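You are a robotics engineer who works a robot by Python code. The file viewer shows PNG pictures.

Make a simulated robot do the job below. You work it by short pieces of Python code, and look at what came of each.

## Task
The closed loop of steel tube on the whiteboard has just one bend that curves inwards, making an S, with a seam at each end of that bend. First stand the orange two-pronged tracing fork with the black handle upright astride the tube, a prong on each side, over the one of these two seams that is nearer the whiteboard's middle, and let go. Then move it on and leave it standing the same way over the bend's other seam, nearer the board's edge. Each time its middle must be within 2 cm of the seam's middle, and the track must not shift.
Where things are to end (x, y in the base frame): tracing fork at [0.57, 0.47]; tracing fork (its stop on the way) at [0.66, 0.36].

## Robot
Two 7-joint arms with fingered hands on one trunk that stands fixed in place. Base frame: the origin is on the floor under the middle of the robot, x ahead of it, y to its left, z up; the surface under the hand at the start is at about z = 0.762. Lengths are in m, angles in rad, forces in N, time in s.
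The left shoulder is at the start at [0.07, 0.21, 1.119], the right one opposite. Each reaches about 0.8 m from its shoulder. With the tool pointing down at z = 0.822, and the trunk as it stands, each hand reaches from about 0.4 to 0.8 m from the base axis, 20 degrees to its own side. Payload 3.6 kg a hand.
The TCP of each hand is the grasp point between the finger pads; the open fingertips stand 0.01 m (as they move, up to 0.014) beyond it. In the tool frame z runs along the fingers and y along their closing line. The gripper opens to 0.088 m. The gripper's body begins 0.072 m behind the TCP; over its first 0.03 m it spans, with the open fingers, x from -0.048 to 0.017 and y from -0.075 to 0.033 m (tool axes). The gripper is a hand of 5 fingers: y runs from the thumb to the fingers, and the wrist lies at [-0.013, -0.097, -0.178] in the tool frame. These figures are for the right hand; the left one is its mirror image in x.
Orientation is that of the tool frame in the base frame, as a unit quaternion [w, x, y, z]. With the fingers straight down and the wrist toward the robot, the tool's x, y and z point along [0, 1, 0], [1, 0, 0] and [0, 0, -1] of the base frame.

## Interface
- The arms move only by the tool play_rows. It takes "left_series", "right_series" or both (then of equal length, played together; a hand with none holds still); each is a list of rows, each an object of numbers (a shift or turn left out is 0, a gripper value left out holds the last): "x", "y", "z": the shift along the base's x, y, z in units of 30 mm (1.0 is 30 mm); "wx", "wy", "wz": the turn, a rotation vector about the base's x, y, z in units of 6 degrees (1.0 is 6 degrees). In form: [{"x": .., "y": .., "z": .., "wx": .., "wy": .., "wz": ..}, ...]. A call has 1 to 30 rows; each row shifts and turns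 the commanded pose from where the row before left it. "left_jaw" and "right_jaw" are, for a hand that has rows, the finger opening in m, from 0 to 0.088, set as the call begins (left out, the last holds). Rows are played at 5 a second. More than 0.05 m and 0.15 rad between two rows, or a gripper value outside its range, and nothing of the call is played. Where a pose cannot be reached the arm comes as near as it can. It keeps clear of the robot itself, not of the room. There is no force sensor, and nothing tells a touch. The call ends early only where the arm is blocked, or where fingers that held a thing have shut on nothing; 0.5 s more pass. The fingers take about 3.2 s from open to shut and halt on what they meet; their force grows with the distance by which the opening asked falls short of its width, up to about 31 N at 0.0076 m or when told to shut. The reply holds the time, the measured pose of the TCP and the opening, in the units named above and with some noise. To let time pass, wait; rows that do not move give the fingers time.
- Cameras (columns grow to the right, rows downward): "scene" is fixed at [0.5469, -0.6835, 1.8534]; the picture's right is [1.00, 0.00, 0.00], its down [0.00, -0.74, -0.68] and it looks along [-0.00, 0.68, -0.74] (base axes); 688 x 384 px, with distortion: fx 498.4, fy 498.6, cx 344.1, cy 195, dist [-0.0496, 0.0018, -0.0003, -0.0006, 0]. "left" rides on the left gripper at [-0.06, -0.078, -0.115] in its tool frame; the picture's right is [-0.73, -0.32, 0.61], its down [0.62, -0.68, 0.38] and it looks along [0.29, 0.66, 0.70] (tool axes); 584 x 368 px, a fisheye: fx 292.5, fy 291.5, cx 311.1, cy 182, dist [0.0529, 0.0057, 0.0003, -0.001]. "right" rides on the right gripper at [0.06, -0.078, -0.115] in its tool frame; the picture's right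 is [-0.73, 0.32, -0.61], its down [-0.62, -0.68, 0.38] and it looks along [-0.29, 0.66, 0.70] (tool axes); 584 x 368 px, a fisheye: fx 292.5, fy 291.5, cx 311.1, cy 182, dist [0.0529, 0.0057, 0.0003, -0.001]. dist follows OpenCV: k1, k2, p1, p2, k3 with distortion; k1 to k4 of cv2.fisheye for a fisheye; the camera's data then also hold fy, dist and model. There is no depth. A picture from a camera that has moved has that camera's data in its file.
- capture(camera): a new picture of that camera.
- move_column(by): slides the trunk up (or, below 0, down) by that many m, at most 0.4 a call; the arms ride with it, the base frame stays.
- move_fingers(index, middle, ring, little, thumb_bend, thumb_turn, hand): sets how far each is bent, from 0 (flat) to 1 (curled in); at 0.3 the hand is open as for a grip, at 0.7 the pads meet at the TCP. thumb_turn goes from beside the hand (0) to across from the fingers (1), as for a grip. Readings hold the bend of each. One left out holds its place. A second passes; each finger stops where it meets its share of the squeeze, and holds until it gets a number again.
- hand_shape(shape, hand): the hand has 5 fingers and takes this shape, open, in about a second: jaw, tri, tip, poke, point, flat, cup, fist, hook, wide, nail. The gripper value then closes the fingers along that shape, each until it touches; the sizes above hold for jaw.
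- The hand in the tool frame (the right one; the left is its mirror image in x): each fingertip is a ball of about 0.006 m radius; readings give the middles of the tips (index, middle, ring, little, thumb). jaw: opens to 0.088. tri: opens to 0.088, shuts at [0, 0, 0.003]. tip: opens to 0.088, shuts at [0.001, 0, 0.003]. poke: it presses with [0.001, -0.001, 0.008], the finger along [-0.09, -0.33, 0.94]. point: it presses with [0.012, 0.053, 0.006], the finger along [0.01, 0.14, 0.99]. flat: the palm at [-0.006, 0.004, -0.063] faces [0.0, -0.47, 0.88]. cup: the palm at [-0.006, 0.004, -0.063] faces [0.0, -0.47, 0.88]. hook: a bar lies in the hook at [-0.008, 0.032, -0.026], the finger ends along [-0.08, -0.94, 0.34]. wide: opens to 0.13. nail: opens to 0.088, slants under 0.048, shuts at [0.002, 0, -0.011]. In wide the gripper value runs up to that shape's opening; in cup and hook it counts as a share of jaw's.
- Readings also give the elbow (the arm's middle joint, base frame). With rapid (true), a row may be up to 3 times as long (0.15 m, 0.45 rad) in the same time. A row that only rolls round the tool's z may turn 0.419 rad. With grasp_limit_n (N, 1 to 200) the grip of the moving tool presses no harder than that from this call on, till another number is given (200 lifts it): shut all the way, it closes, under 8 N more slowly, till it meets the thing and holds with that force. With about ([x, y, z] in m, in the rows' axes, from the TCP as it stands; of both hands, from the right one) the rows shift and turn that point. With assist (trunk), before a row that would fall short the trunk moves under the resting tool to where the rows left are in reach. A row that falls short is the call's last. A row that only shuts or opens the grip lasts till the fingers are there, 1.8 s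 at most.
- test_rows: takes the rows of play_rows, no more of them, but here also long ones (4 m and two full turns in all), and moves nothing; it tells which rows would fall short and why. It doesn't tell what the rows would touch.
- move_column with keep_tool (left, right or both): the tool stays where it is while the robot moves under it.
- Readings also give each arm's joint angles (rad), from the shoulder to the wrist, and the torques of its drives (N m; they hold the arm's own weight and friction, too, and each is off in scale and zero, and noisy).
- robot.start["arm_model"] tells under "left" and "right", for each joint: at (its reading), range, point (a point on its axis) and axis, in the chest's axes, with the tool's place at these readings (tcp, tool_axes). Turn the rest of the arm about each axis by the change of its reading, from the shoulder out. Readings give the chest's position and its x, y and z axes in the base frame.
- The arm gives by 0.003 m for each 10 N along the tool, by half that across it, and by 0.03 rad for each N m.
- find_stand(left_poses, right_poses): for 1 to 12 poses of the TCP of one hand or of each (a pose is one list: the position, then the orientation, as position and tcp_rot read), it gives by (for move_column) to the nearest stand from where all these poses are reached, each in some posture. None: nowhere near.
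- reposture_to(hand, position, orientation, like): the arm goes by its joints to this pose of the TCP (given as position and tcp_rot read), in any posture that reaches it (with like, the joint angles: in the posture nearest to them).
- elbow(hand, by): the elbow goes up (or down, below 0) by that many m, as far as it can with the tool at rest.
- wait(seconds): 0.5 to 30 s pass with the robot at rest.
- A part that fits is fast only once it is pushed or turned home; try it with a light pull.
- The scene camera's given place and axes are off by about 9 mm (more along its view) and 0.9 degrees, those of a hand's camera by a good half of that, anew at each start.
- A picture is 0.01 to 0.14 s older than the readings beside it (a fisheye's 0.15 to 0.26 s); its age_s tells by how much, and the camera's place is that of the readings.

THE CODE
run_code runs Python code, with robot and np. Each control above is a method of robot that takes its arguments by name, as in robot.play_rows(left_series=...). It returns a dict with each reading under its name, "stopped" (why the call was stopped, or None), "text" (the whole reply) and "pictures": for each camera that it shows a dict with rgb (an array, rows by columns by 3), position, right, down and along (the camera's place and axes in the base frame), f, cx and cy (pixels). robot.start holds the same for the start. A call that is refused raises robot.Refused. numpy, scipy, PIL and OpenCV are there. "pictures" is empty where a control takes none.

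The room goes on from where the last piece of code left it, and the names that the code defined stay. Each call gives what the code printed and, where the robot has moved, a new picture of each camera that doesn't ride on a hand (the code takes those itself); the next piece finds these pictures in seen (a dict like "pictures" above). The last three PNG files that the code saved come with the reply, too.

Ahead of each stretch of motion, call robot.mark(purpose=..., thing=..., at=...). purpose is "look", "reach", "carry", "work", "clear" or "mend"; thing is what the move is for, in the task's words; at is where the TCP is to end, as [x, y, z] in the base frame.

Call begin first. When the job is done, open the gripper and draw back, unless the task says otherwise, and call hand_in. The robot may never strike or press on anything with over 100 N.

Request:
begin()

```text
The code runs in /workdir/runs/start0.
t: 0.0
left_position: [0.3863, 0.4169, 1.0262]
left_tcp_rot: [-0.001, 0.707, 0.707, 0.0]
left_grip_width: 0.0874
left_shape: jaw
left_bend: [0.3, 0.3, 0.3, 0.3, 0.3, 0.97]
left_fingertips: [[-0.0049, 0.049, 0.0015], [0.0089, 0.0508, 0.0027], [0.0233, 0.0503, 0.0], [0.0357, 0.0476, -0.0159], [0.0003, -0.0499, 0.0018]]
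left_joint angles: [-0.848, 1.314, 1.286, 2.215, 1.426, -1.414, 0.401]
left_joint torques: [3.14, 7.72, 4.79, 0.11, -0.1, 0.41, 0.07]
left_elbow: [0.0371, 0.5126, 1.0796]
right_position: [0.567, -0.0315, 1.0635]
right_tcp_rot: [0.001, 0.707, 0.707, -0.001]
right_grip_width: 0.0876
right_shape: jaw
right_bend: [0.3, 0.3, 0.3, 0.3, 0.3, 0.97]
right_fingertips: [[0.0056, 0.0484, 0.0016], [-0.0077, 0.0498, 0.0029], [-0.0225, 0.0503, -0.0002], [-0.0362, 0.0479, -0.0158], [-0.0003, -0.0497, 0.0012]]
right_joint angles: [1.923, 0.419, -1.635, 1.649, -1.857, 1.412, -1.88]
right_joint torques: [13.04, -0.59, 6.22, -2.72, -0.46, -0.19, 0.03]
right_elbow: [0.3434, -0.3108, 1.2171]
trunk travel left (down, up): [-0.654, 0.286]
chest position: [0.0022, 0.0005, 1.1191]
chest axes: [[1.0, -0.0002, -0.0022], [0.0002, 1.0, -0.0013], [0.0022, 0.0013, 1.0]]
at 0 s; pictures: scene
```

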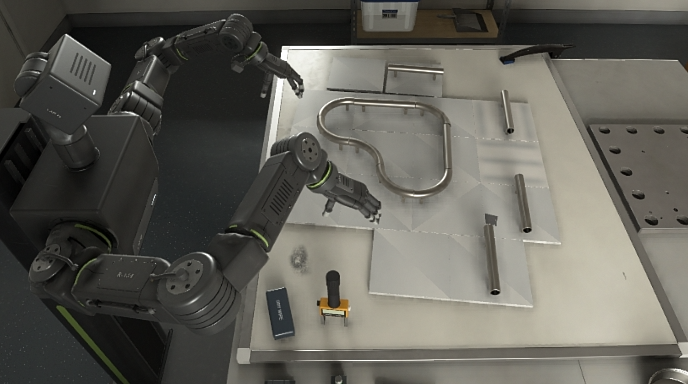

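```python
from PIL import Image
import cv2
print(robot.start.keys())
s=robot.start['pictures']['scene']
print({k:v for k,v in s.items() if k!='rgb'})
def save(rgb,name,box=None,k=3):
    im=Image.fromarray(np.asarray(rgb).astype(np.uint8))
    if box: im=im.crop(box)
    im=im.resize((im.width*k,im.height*k),Image.BICUBIC); im.save(name)
save(s['rgb'],'a.png',None,2)
for c in ['left','right']:
    r=robot.capture(camera=c)
    p=r['pictures'][c]
    globals()['p0'+c]=p
    print({k:v for k,v in p.items() if k!='rgb'})
    save(p['rgb'],c+'.png',None,2)
print(robot.start['arm_model'])
```

```text
dict_keys(['stopped', 'text', 't', 'left_position', 'left_tcp_rot', 'left_grip_width', 'left_shape', 'left_bend', 'left_fingertips', 'left_joint angles', 'left_joint torques', 'left_elbow', 'right_position', 'right_tcp_rot', 'right_grip_width', 'right_shape', 'right_bend', 'right_fingertips', 'right_joint angles', 'right_joint torques', 'right_elbow', 'trunk travel left (down, up)', 'chest position', 'chest axes', 'pictures', 'arm_model'])
{'position': array([ 0.5469, -0.6835,  1.8534]), 'right': array([1.    , 0.0015, 0.    ]), 'down': array([ 0.0011, -0.7367, -0.6762]), 'along': array([-0.001 ,  0.6762, -0.7367]), 'f': 498.4, 'cx': 344.1, 'cy': 195.0, 'fy': 498.6, 'dist': array([-0.0496,  0.0018, -0.0003, -0.0006,  0.    ]), 'model': 'radial', 'age_s': 0.127}
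{'position': array([0.3094, 0.3578, 1.1428]), 'right': array([-0.3215, -0.7265, -0.6073]), 'down': array([-0.6827,  0.6223, -0.383 ]), 'along': array([ 0.6562,  0.2915, -0.6961]), 'f': 292.5, 'cx': 311.1, 'cy': 182.0, 'fy': 291.5, 'dist': array([ 0.0529,  0.0057,  0.0003, -0.001 ]), 'model': 'fisheye', 'age_s': 0.223}
{'position': array([0.4906, 0.0291, 1.1794]), 'right': array([ 0.3232, -0.7256,  0.6075]), 'down': array([-0.6822, -0.6236, -0.3818]), 'along': array([ 0.6559, -0.2909, -0.6965]), 'f': 292.5, 'cx': 311.1, 'cy': 182.0, 'fy': 291.5, 'dist': array([ 0.0529,  0.0057,  0.0003, -0.001 ]), 'model': 'fisheye', 'age_s': 0.182}
{'left': {'at': [-0.84893, 1.31458, 1.28613, 2.2143, 1.42646, -1.41337, 0.40125], 'range': [[-1.15192, 2.96706], [-0.40143, 2.56563], [-2.56563, 2.56563], [0.03491, 2.51327], [-2.86234, 2.86234], [-1.41372, 1.41372], [-3.00197, 3.00197]], 'point': [[0.0675, 0.1409, 0.0005], [0.0675, 0.2088, 0.0006], [0.0501, 0.2979, -0.0148], [0.0349, 0.5127, -0.0387], [0.1223, 0.5035, 0.0039], [0.2845, 0.427, 0.0879], [0.3177, 0.4271, 0.0441]], 'axis': [[0.0, -1.0, -0.0013], [0.6624, 0.001, -0.7491], [0.1898, -0.9676, 0.1666], [0.4322, -0.07, -0.899], [-0.8192, 0.3863, -0.4239], [-0.3109, -0.9202, -0.2378], [-0.6045, -0.0016, 0.7966]], 'slides': [False, False, False, False, False, False, False], 'tcp': [0.382, 0.4147, -0.0896], 'tool_axes': [[-0.0002, 1.0, 0.0019], [1.0, 0.0002, 0.0033], [0.0033, 0.0019, -1.0]]}, 'right': {'at': [1.92318, 0.41958, -1.6352, 1.64899, -1.85651, 1.41162, -1.88007], 'range': [[-1.15192, 2.96706], [-0.40143, 2.56563], [-2.56563, 2.56563], [0.03491, 2.51327], [-2.86234, 2.86234], [-1.41372, 1.41372], [-3.00197, 3.00197]], 'point': [[0.0675, -0.1438, 0.0001], [0.0675, -0.2118, 0.0], [0.1463, -0.2493, 0.0292], [0.342, -0.3103, 0.0995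], [0.399, -0.2324, 0.1142], [0.4654, -0.0462, 0.1255], [0.4987, -0.0461, 0.0817]], 'axis': [[0.0, -1.0, -0.0013], [0.3473, 0.0012, -0.9378], [0.8565, -0.4077, 0.3166], [-0.322, 0.0575, 0.945], [0.3353, 0.9404, 0.057], [-0.7587, 0.3054, -0.5754], [0.6046, 0.0012, -0.7965]], 'slides': [False, False, False, False, False, False, False], 'tcp': [0.5629, -0.0333, -0.0519], 'tool_axes': [[0.0002, 1.0, 0.0017], [1.0, -0.0002, 0.0035], [0.0035, 0.0017, -1.0]]}}
at 0 s; pictures: a.png, left.png, right.png
```

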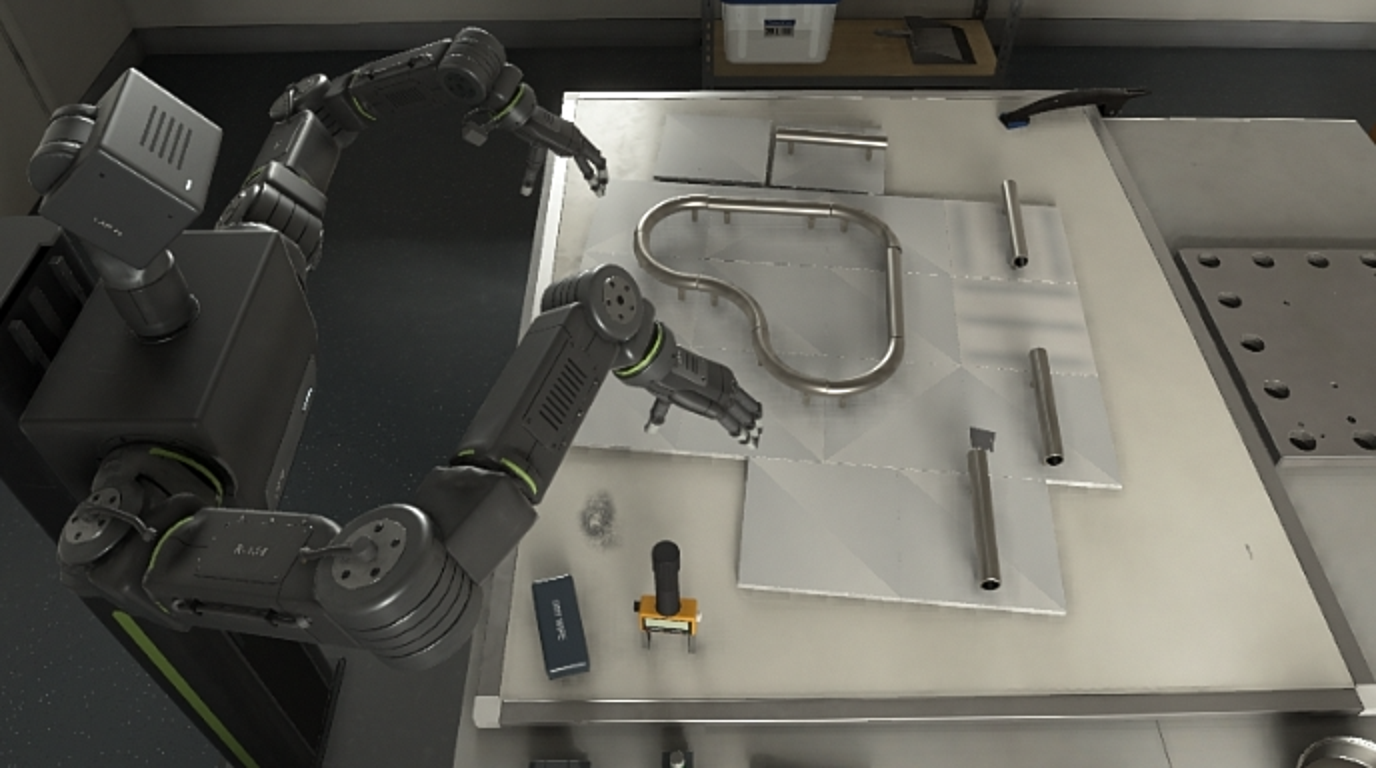

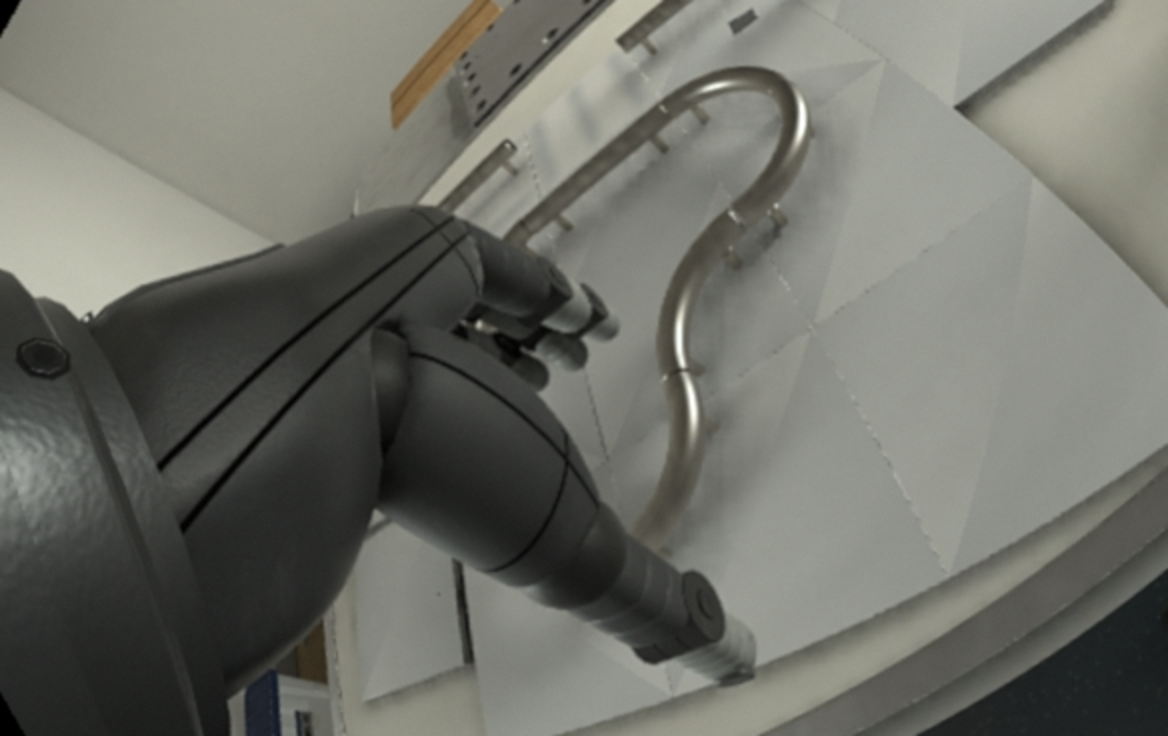

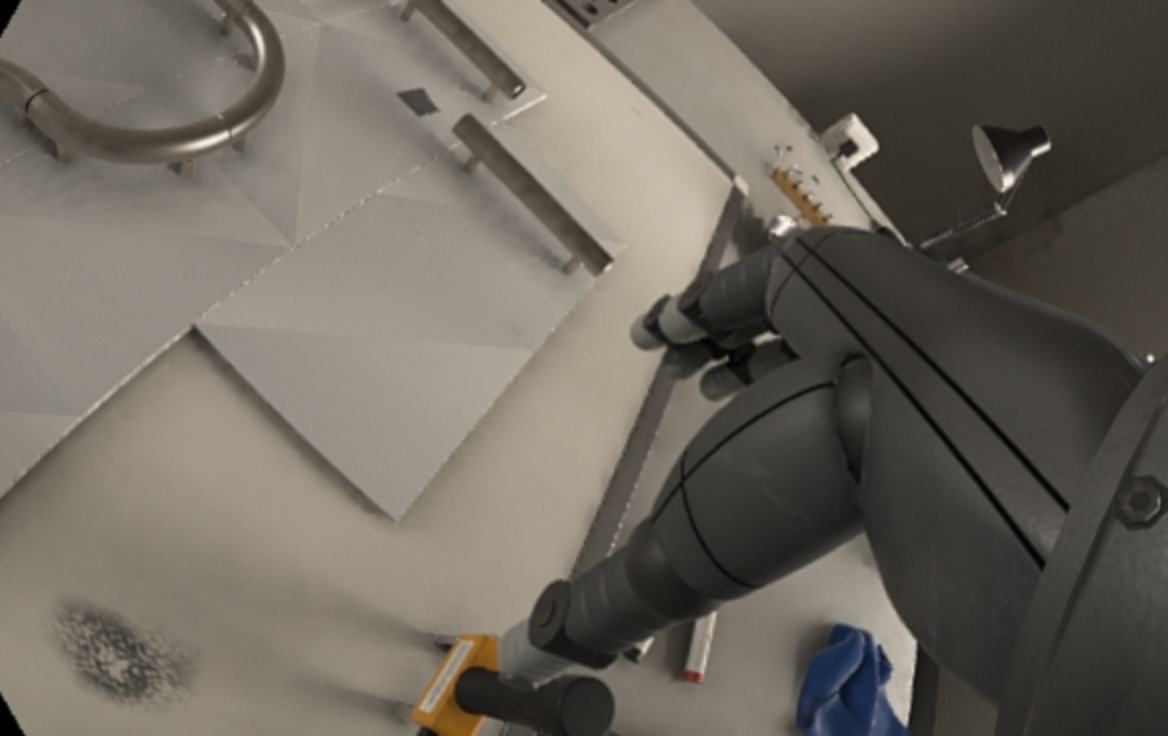

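```python
def avg(cam,n=6):
    ps=[robot.capture(camera=cam)['pictures'][cam] for i in range(n)]
    p=dict(ps[-1]); p['rgb']=np.mean([np.asarray(q['rgb'],float) for q in ps],0)
    for k in ['position','right','down','along']:
        p[k]=np.mean([q[k] for q in ps],0)
    return p
S0=avg('scene',8); R0=avg('right'); L0=avg('left')
save(S0['rgb'],'a.png',(300,255,380,340),12)
save(S0['rgb'],'b.png',(305,85,465,215),7)
save(R0['rgb'],'c.png',(180,290,320,368),8)
```

```text
at 0 s; pictures: a.png, b.png, c.png
```

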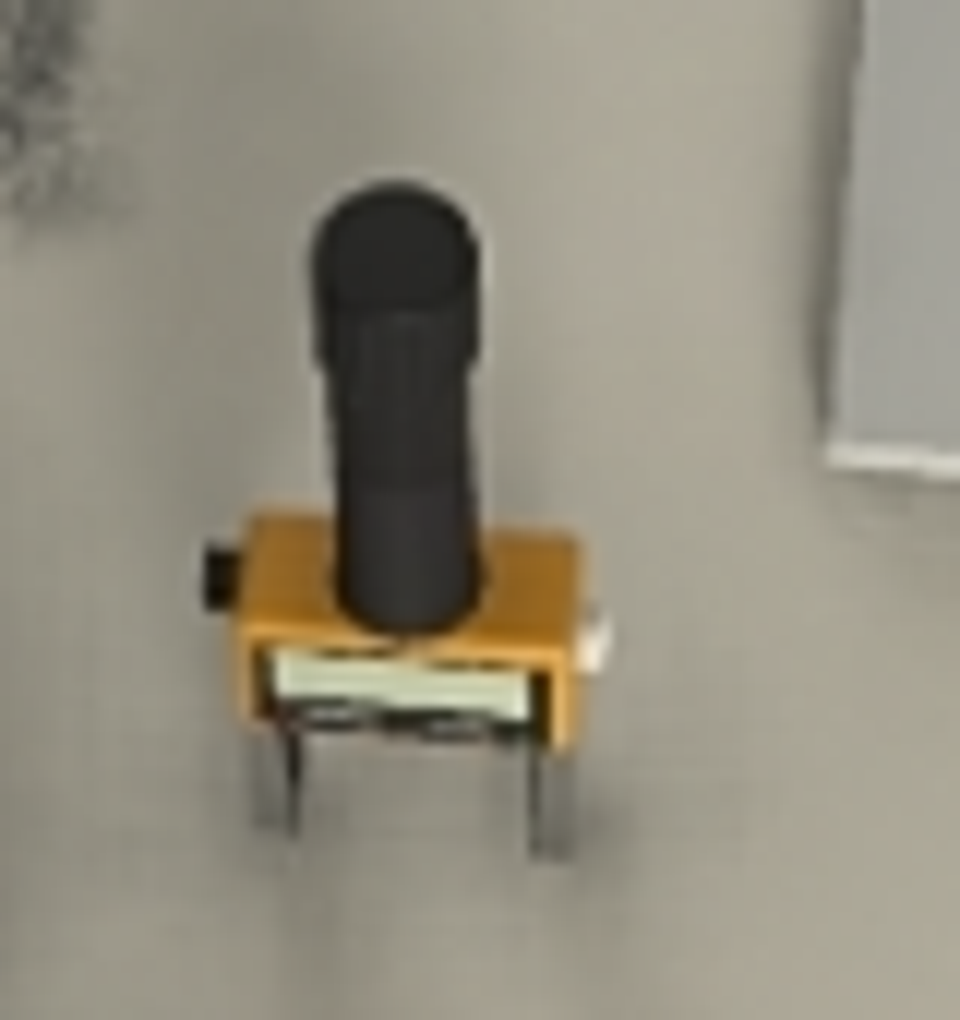

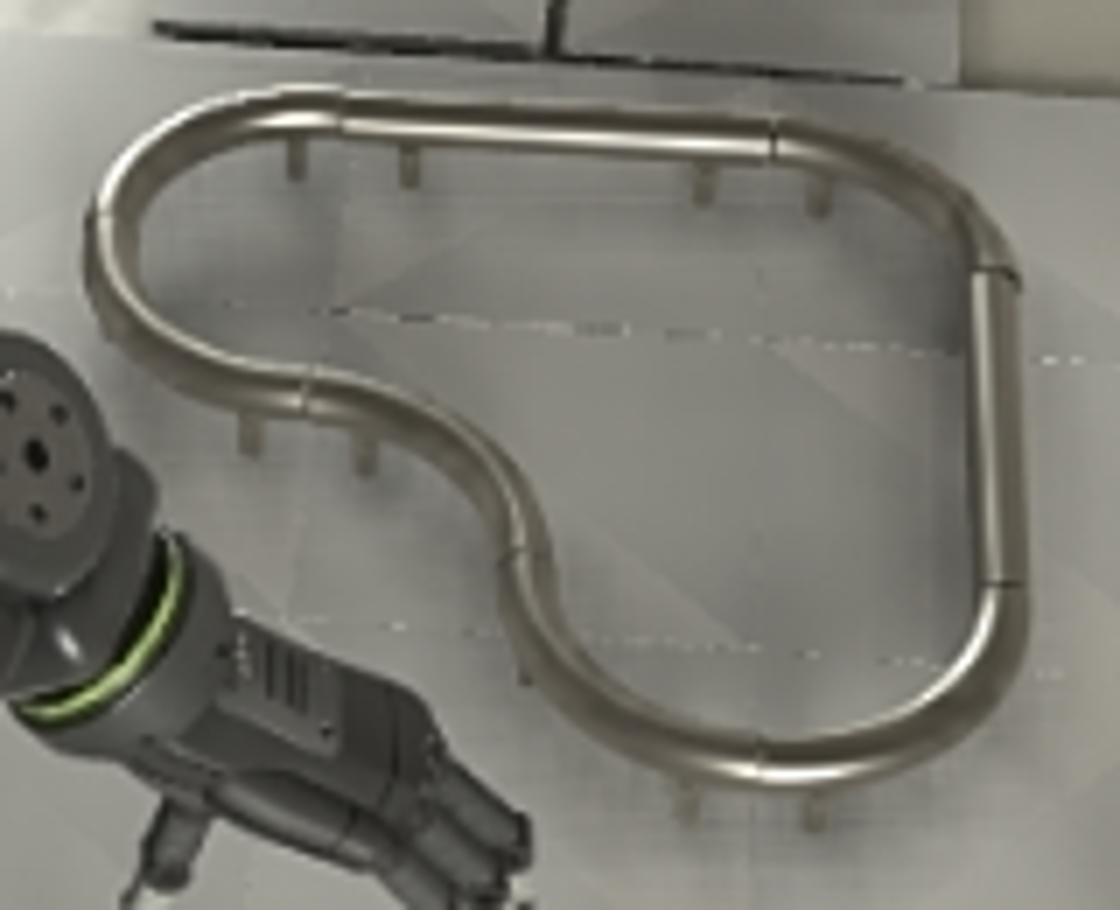

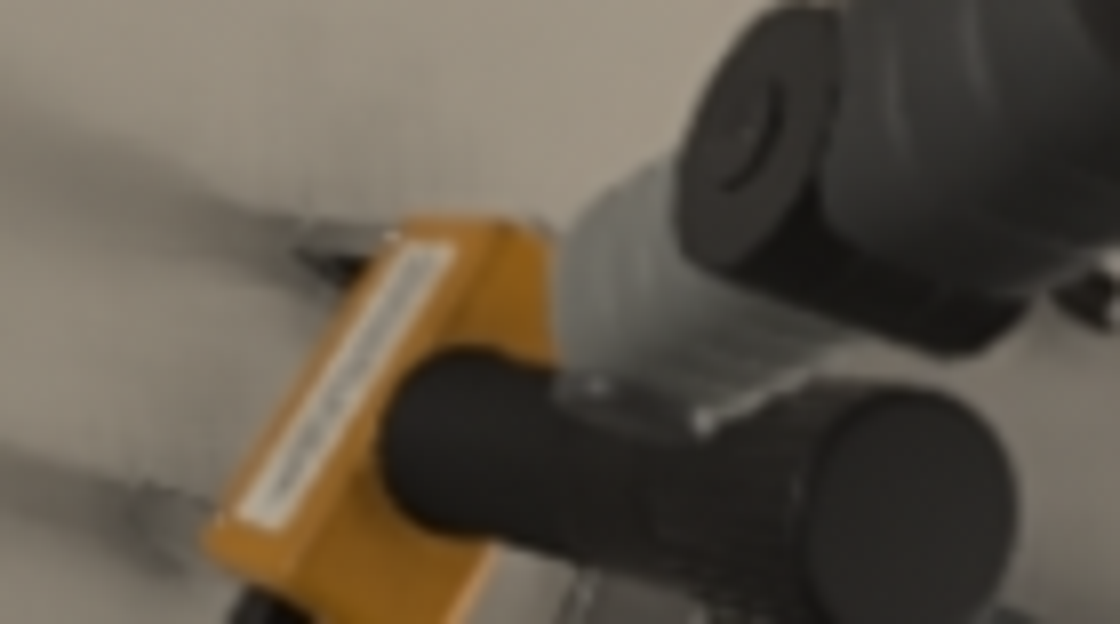

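```python
from scipy.spatial.transform import Rotation as Rot
def KK(p): return np.array([[p['f'],0,p['cx']],[0,p['fy'],p['cy']],[0,0,1.]])
def RR(p): return np.array([p['right'],p['down'],p['along']]).T
def ray(p,uv):
    a=np.array([[uv]],float)
    if p['model']=='fisheye': n=cv2.fisheye.undistortPoints(a,KK(p),np.array(p['dist']))[0,0]
    else: n=cv2.undistortPoints(a,KK(p),np.array(p['dist']))[0,0]
    d=RR(p)@np.array([n[0],n[1],1]); return np.array(p['position']),d/np.linalg.norm(d)
def onz(p,uv,z):
    o,d=ray(p,uv); return o+d*(z-o[2])/d[2]
def proj(p,X):
    X=np.atleast_2d(X); c=(X-p['position'])@RR(p)
    if p['model']=='fisheye':
        r=np.hypot(c[:,0],c[:,1]); th=np.arctan2(r,c[:,2]); k=p['dist']
        td=th*(1+k[0]*th**2+k[1]*th**4+k[2]*th**6+k[3]*th**8)
        return np.c_[p['f']*td*c[:,0]/r+p['cx'],p['fy']*td*c[:,1]/r+p['cy']]
    return cv2.projectPoints(c.reshape(-1,1,3),np.zeros(3),np.zeros(3),KK(p),np.array(p['dist']))[0][:,0]
def tri(*obs):
    A=np.zeros((3,3));b=np.zeros(3);rs=[ray(p,uv) for p,uv in obs]
    for o,d in rs:
        M=np.eye(3)-np.outer(d,d);A+=M;b+=M@o
    X=np.linalg.solve(A,b)
    return X,[np.linalg.norm(np.cross(X-o,d)) for o,d in rs]
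np.set_printoptions(precision=4,suppress=True)
def uv(box,k,x,y): return (box[0]+(x+.5)/k-.5,box[1]+(y+.5)/k-.5)
A_=lambda x,y:uv((300,255),12,x,y); B_=lambda x,y:uv((305,85),7,x,y); C_=lambda x,y:uv((180,290),8,x,y); F_=lambda x,y:uv((0,0),2,x,y)
print('top',tri((S0,A_(396,248)),(R0,C_(912,520))))
print('corner +x +y top',tri((S0,A_(582,535)),(R0,C_(507,224))))
print('corner -x +y top',tri((S0,A_(250,513)),(R0,C_(290,590))))
print('seam1',tri((S0,B_(527,560)),(R0,F_(36,102)),(L0,F_(737,218))))
print('seam2',tri((S0,B_(308,393)),(L0,F_(680,375))))
print('seam3',tri((S0,B_(760,765)),(R0,F_(226,130))))
print('plate corner',tri((S0,F_(739,585)),(R0,F_(396,520)),(L0,F_(1110,0))))
print('plate corner2',tri((S0,F_(747,458)),(R0,F_(193,324)),(L0,F_(955,107))))
print('plate corner3',tri((S0,F_(1066,611)),(R0,F_(626,246))))
print('tape',tri((S0,F_(982,438)),(R0,F_(418,101)),(L0,F_(743,21))))
print('smudge',tri((S0,F_(598,518)),(R0,F_(118,655))))
for q in [(275,828),(552,858)]: print(onz(S0,A_(*q),0.762))
save(L0['rgb'],'a.png',(300,70,420,250),6)
save(R0['rgb'],'b.png',(0,0,160,110),7)
```

```text
top (array([ 0.5253, -0.105 ,  0.977 ]), [np.float64(0.0033616507635511523), np.float64(0.0033616507635513787)])
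corner +x +y top (array([ 0.5572, -0.0972,  0.8682]), [np.float64(0.0023471716963828523), np.float64(0.0023471716963828237)])
corner -x +y top (array([ 0.4967, -0.0924,  0.8674]), [np.float64(0.004399679197637819), np.float64(0.0043996791976377595)])
seam1 (array([0.6477, 0.3538, 0.8359]), [np.float64(0.01267464216509121), np.float64(0.007718509685303562), np.float64(0.007649896952764234)])
seam2 (array([0.5542, 0.4529, 0.8486]), [np.float64(0.008026413815563519), np.float64(0.008026413815563519)])
seam3 (array([0.7318, 0.2348, 0.8496]), [np.float64(0.006037256007297918), np.float64(0.006037256007297802)])
plate corner (array([ 0.6098, -0.0304,  0.7819]), [np.float64(0.003176144527967065), np.float64(0.00553134137835074), np.float64(0.0040263017119259725)])
plate corner2 (array([0.6247, 0.1579, 0.7945]), [np.float64(0.004880430862662535), np.float64(0.005781808256084622), np.float64(0.006141505259209514)])
plate corner3 (array([ 1.0003, -0.0745,  0.7911]), [np.float64(0.004154799961398442), np.float64(0.0041547999613983)])
tape (array([0.9448, 0.1869, 0.7942]), [np.float64(0.011329998861801955), np.float64(0.002001186311515298), np.float64(0.009717882083460049)])
smudge (array([0.4362, 0.0631, 0.7958]), [np.float64(0.007327000726415501), np.float64(0.0073270007264153725)])
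[ 0.4939 -0.1022  0.762 ]
[ 0.5496 -0.1088  0.762 ]
at 0 s; pictures: a.png, b.png
```

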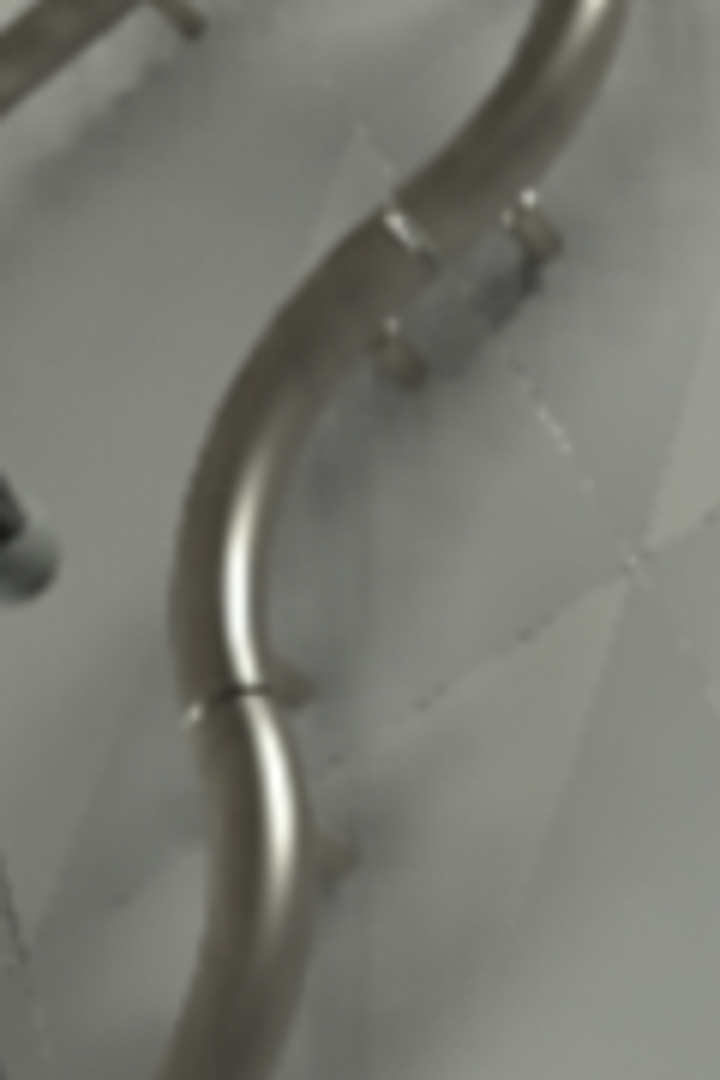

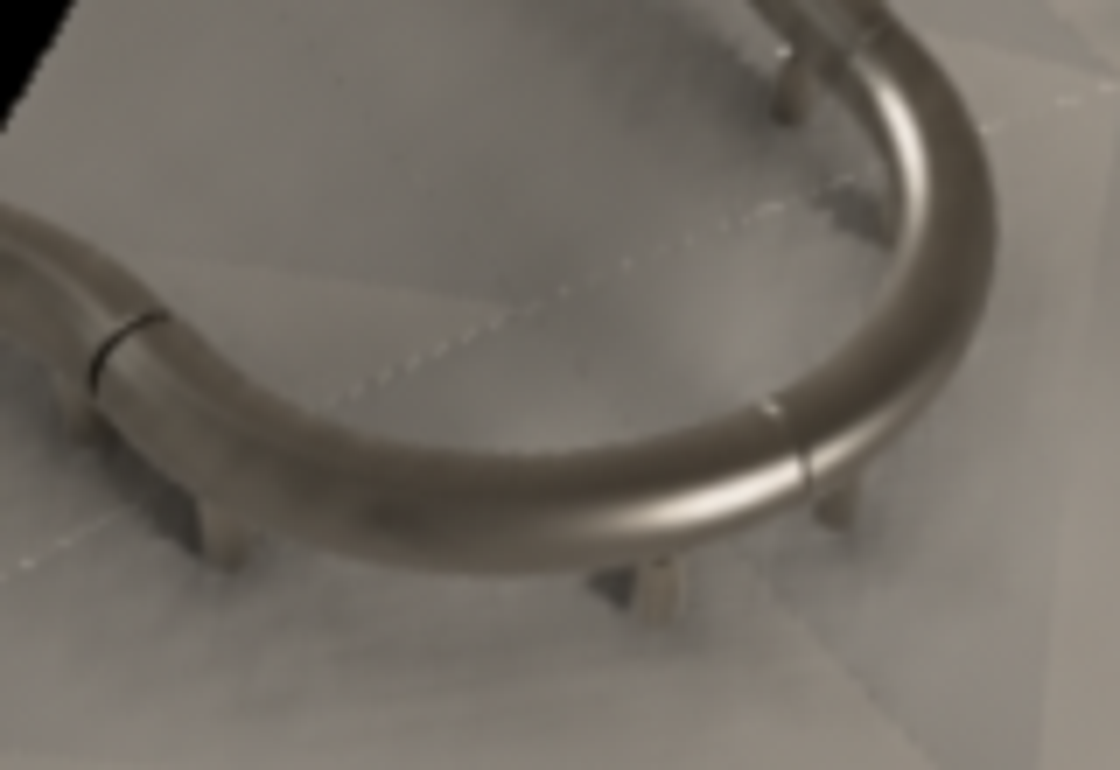

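```python
def sv(p,name,box,k,gam=1.0,grid=10,pts=None,lo=None,hi=None):
    from PIL import ImageDraw
    a=np.asarray(p['rgb'],float)[box[1]:box[3],box[0]:box[2]]
    lo=np.percentile(a,0.2) if lo is None else lo; hi=np.percentile(a,99.9) if hi is None else hi
    a=np.clip((a-lo)/(hi-lo),0,1)**gam*255
    a=cv2.resize(a,None,fx=k,fy=k,interpolation=cv2.INTER_CUBIC)
    im=Image.fromarray(np.clip(a,0,255).astype(np.uint8)); d=ImageDraw.Draw(im)
    X=lambda u:(u-box[0]+.5)*k-.5; Y=lambda v:(v-box[1]+.5)*k-.5
    if grid:
        for u in range(-(-box[0]//grid)*grid,box[2],grid):
            d.line([X(u),0,X(u),6],fill=(255,255,0)); d.text((X(u)-8,8),str(u),fill=(255,255,0))
        for v in range(-(-box[1]//grid)*grid,box[3],grid):
            d.line([0,Y(v),6,Y(v)],fill=(255,255,0)); d.text((8,Y(v)-5),str(v),fill=(255,255,0))
    if pts is not None:
        for q in pts:
            q=np.atleast_2d(q)
            if len(q)==1: d.ellipse([X(q[0,0])-2,Y(q[0,1])-2,X(q[0,0])+2,Y(q[0,1])+2],outline=(255,0,0))
            else: d.line([(X(a_),Y(b_)) for a_,b_ in q],fill=(0,255,255))
    im.save(name)
sv(S0,'a.png',(270,40,430,170),8)
sv(S0,'b.png',(410,40,580,170),8)
sv(S0,'c.png',(310,160,580,320),5)
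```

```text
at 0 s; pictures: a.png, b.png, c.png
```

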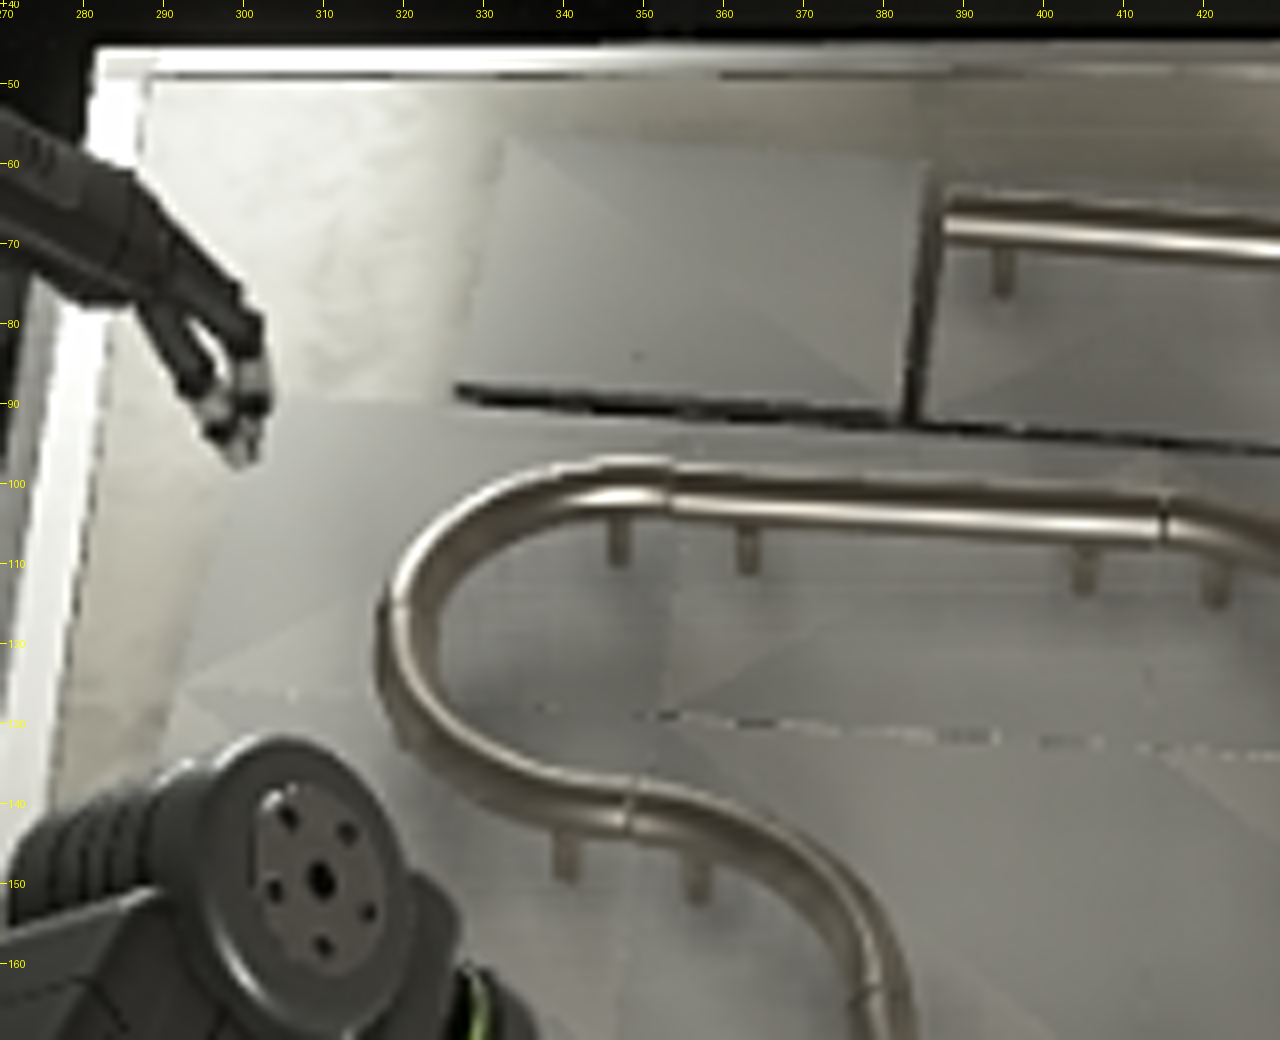

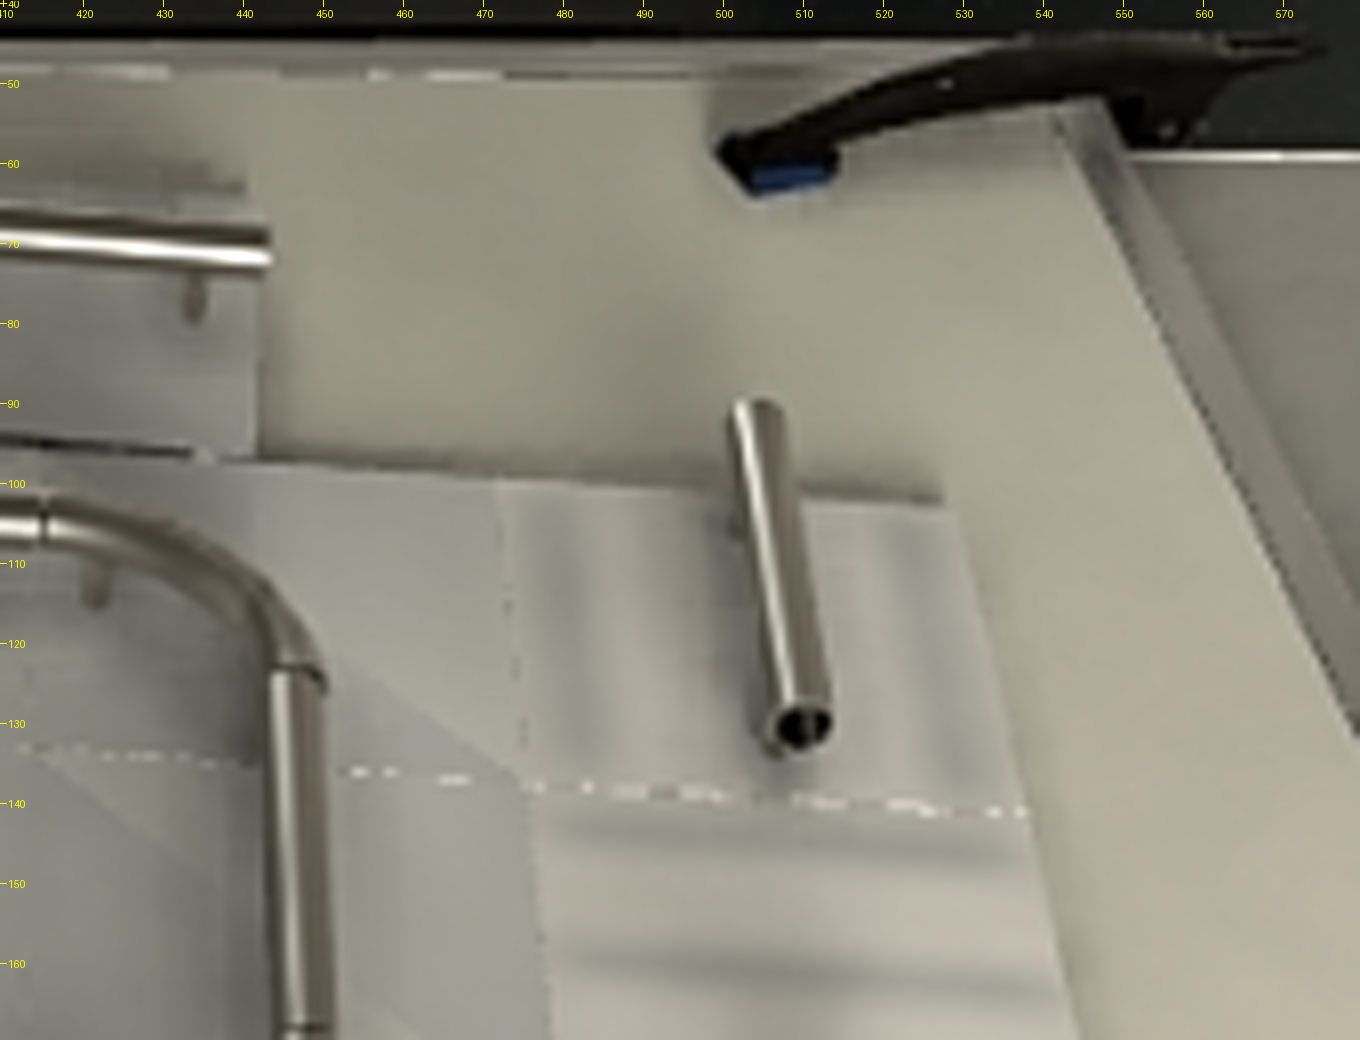

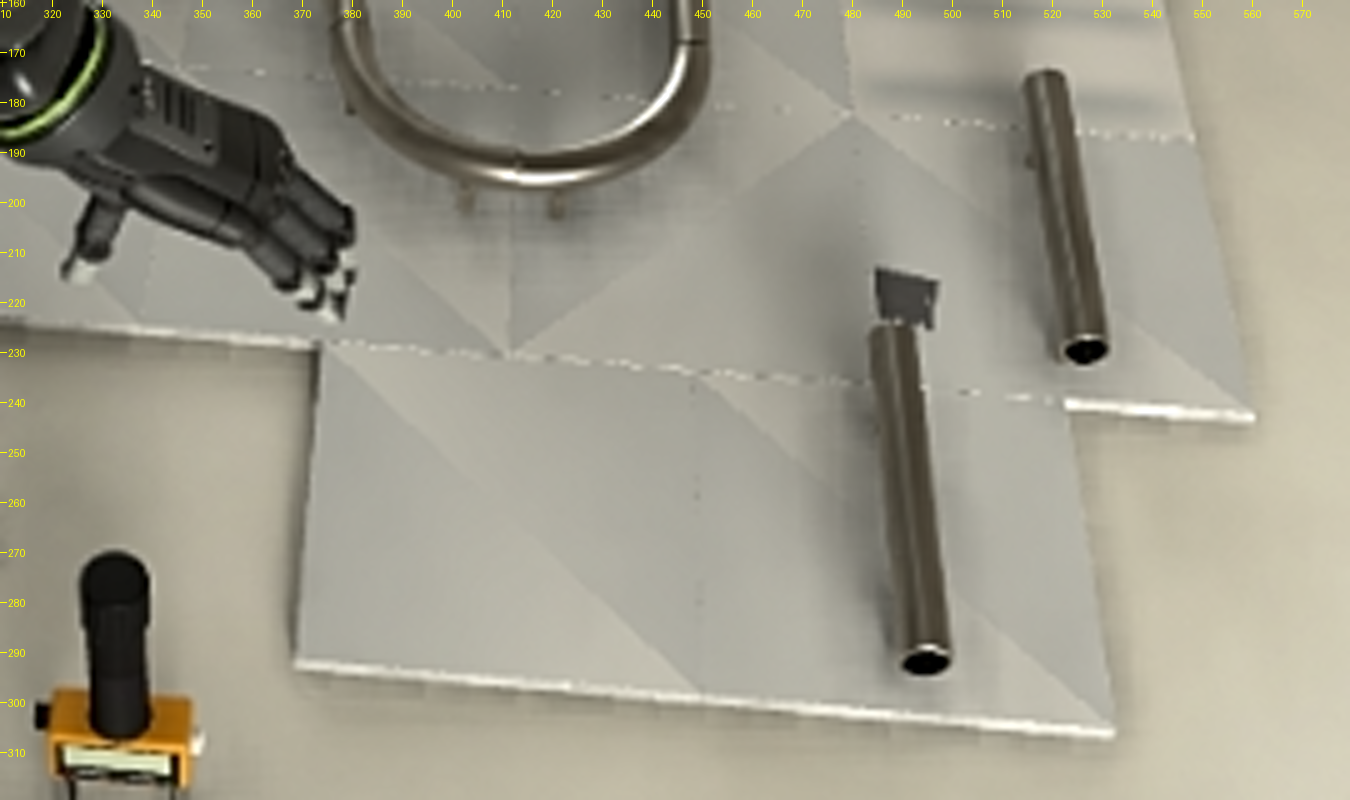

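```python
sv(L0,'a.png',(230,0,584,200),4)
sv(L0,'b.png',(160,140,500,368),4)
sv(R0,'c.png',(0,0,390,280),4)
```

```text
at 0 s; pictures: a.png, b.png, c.png
```

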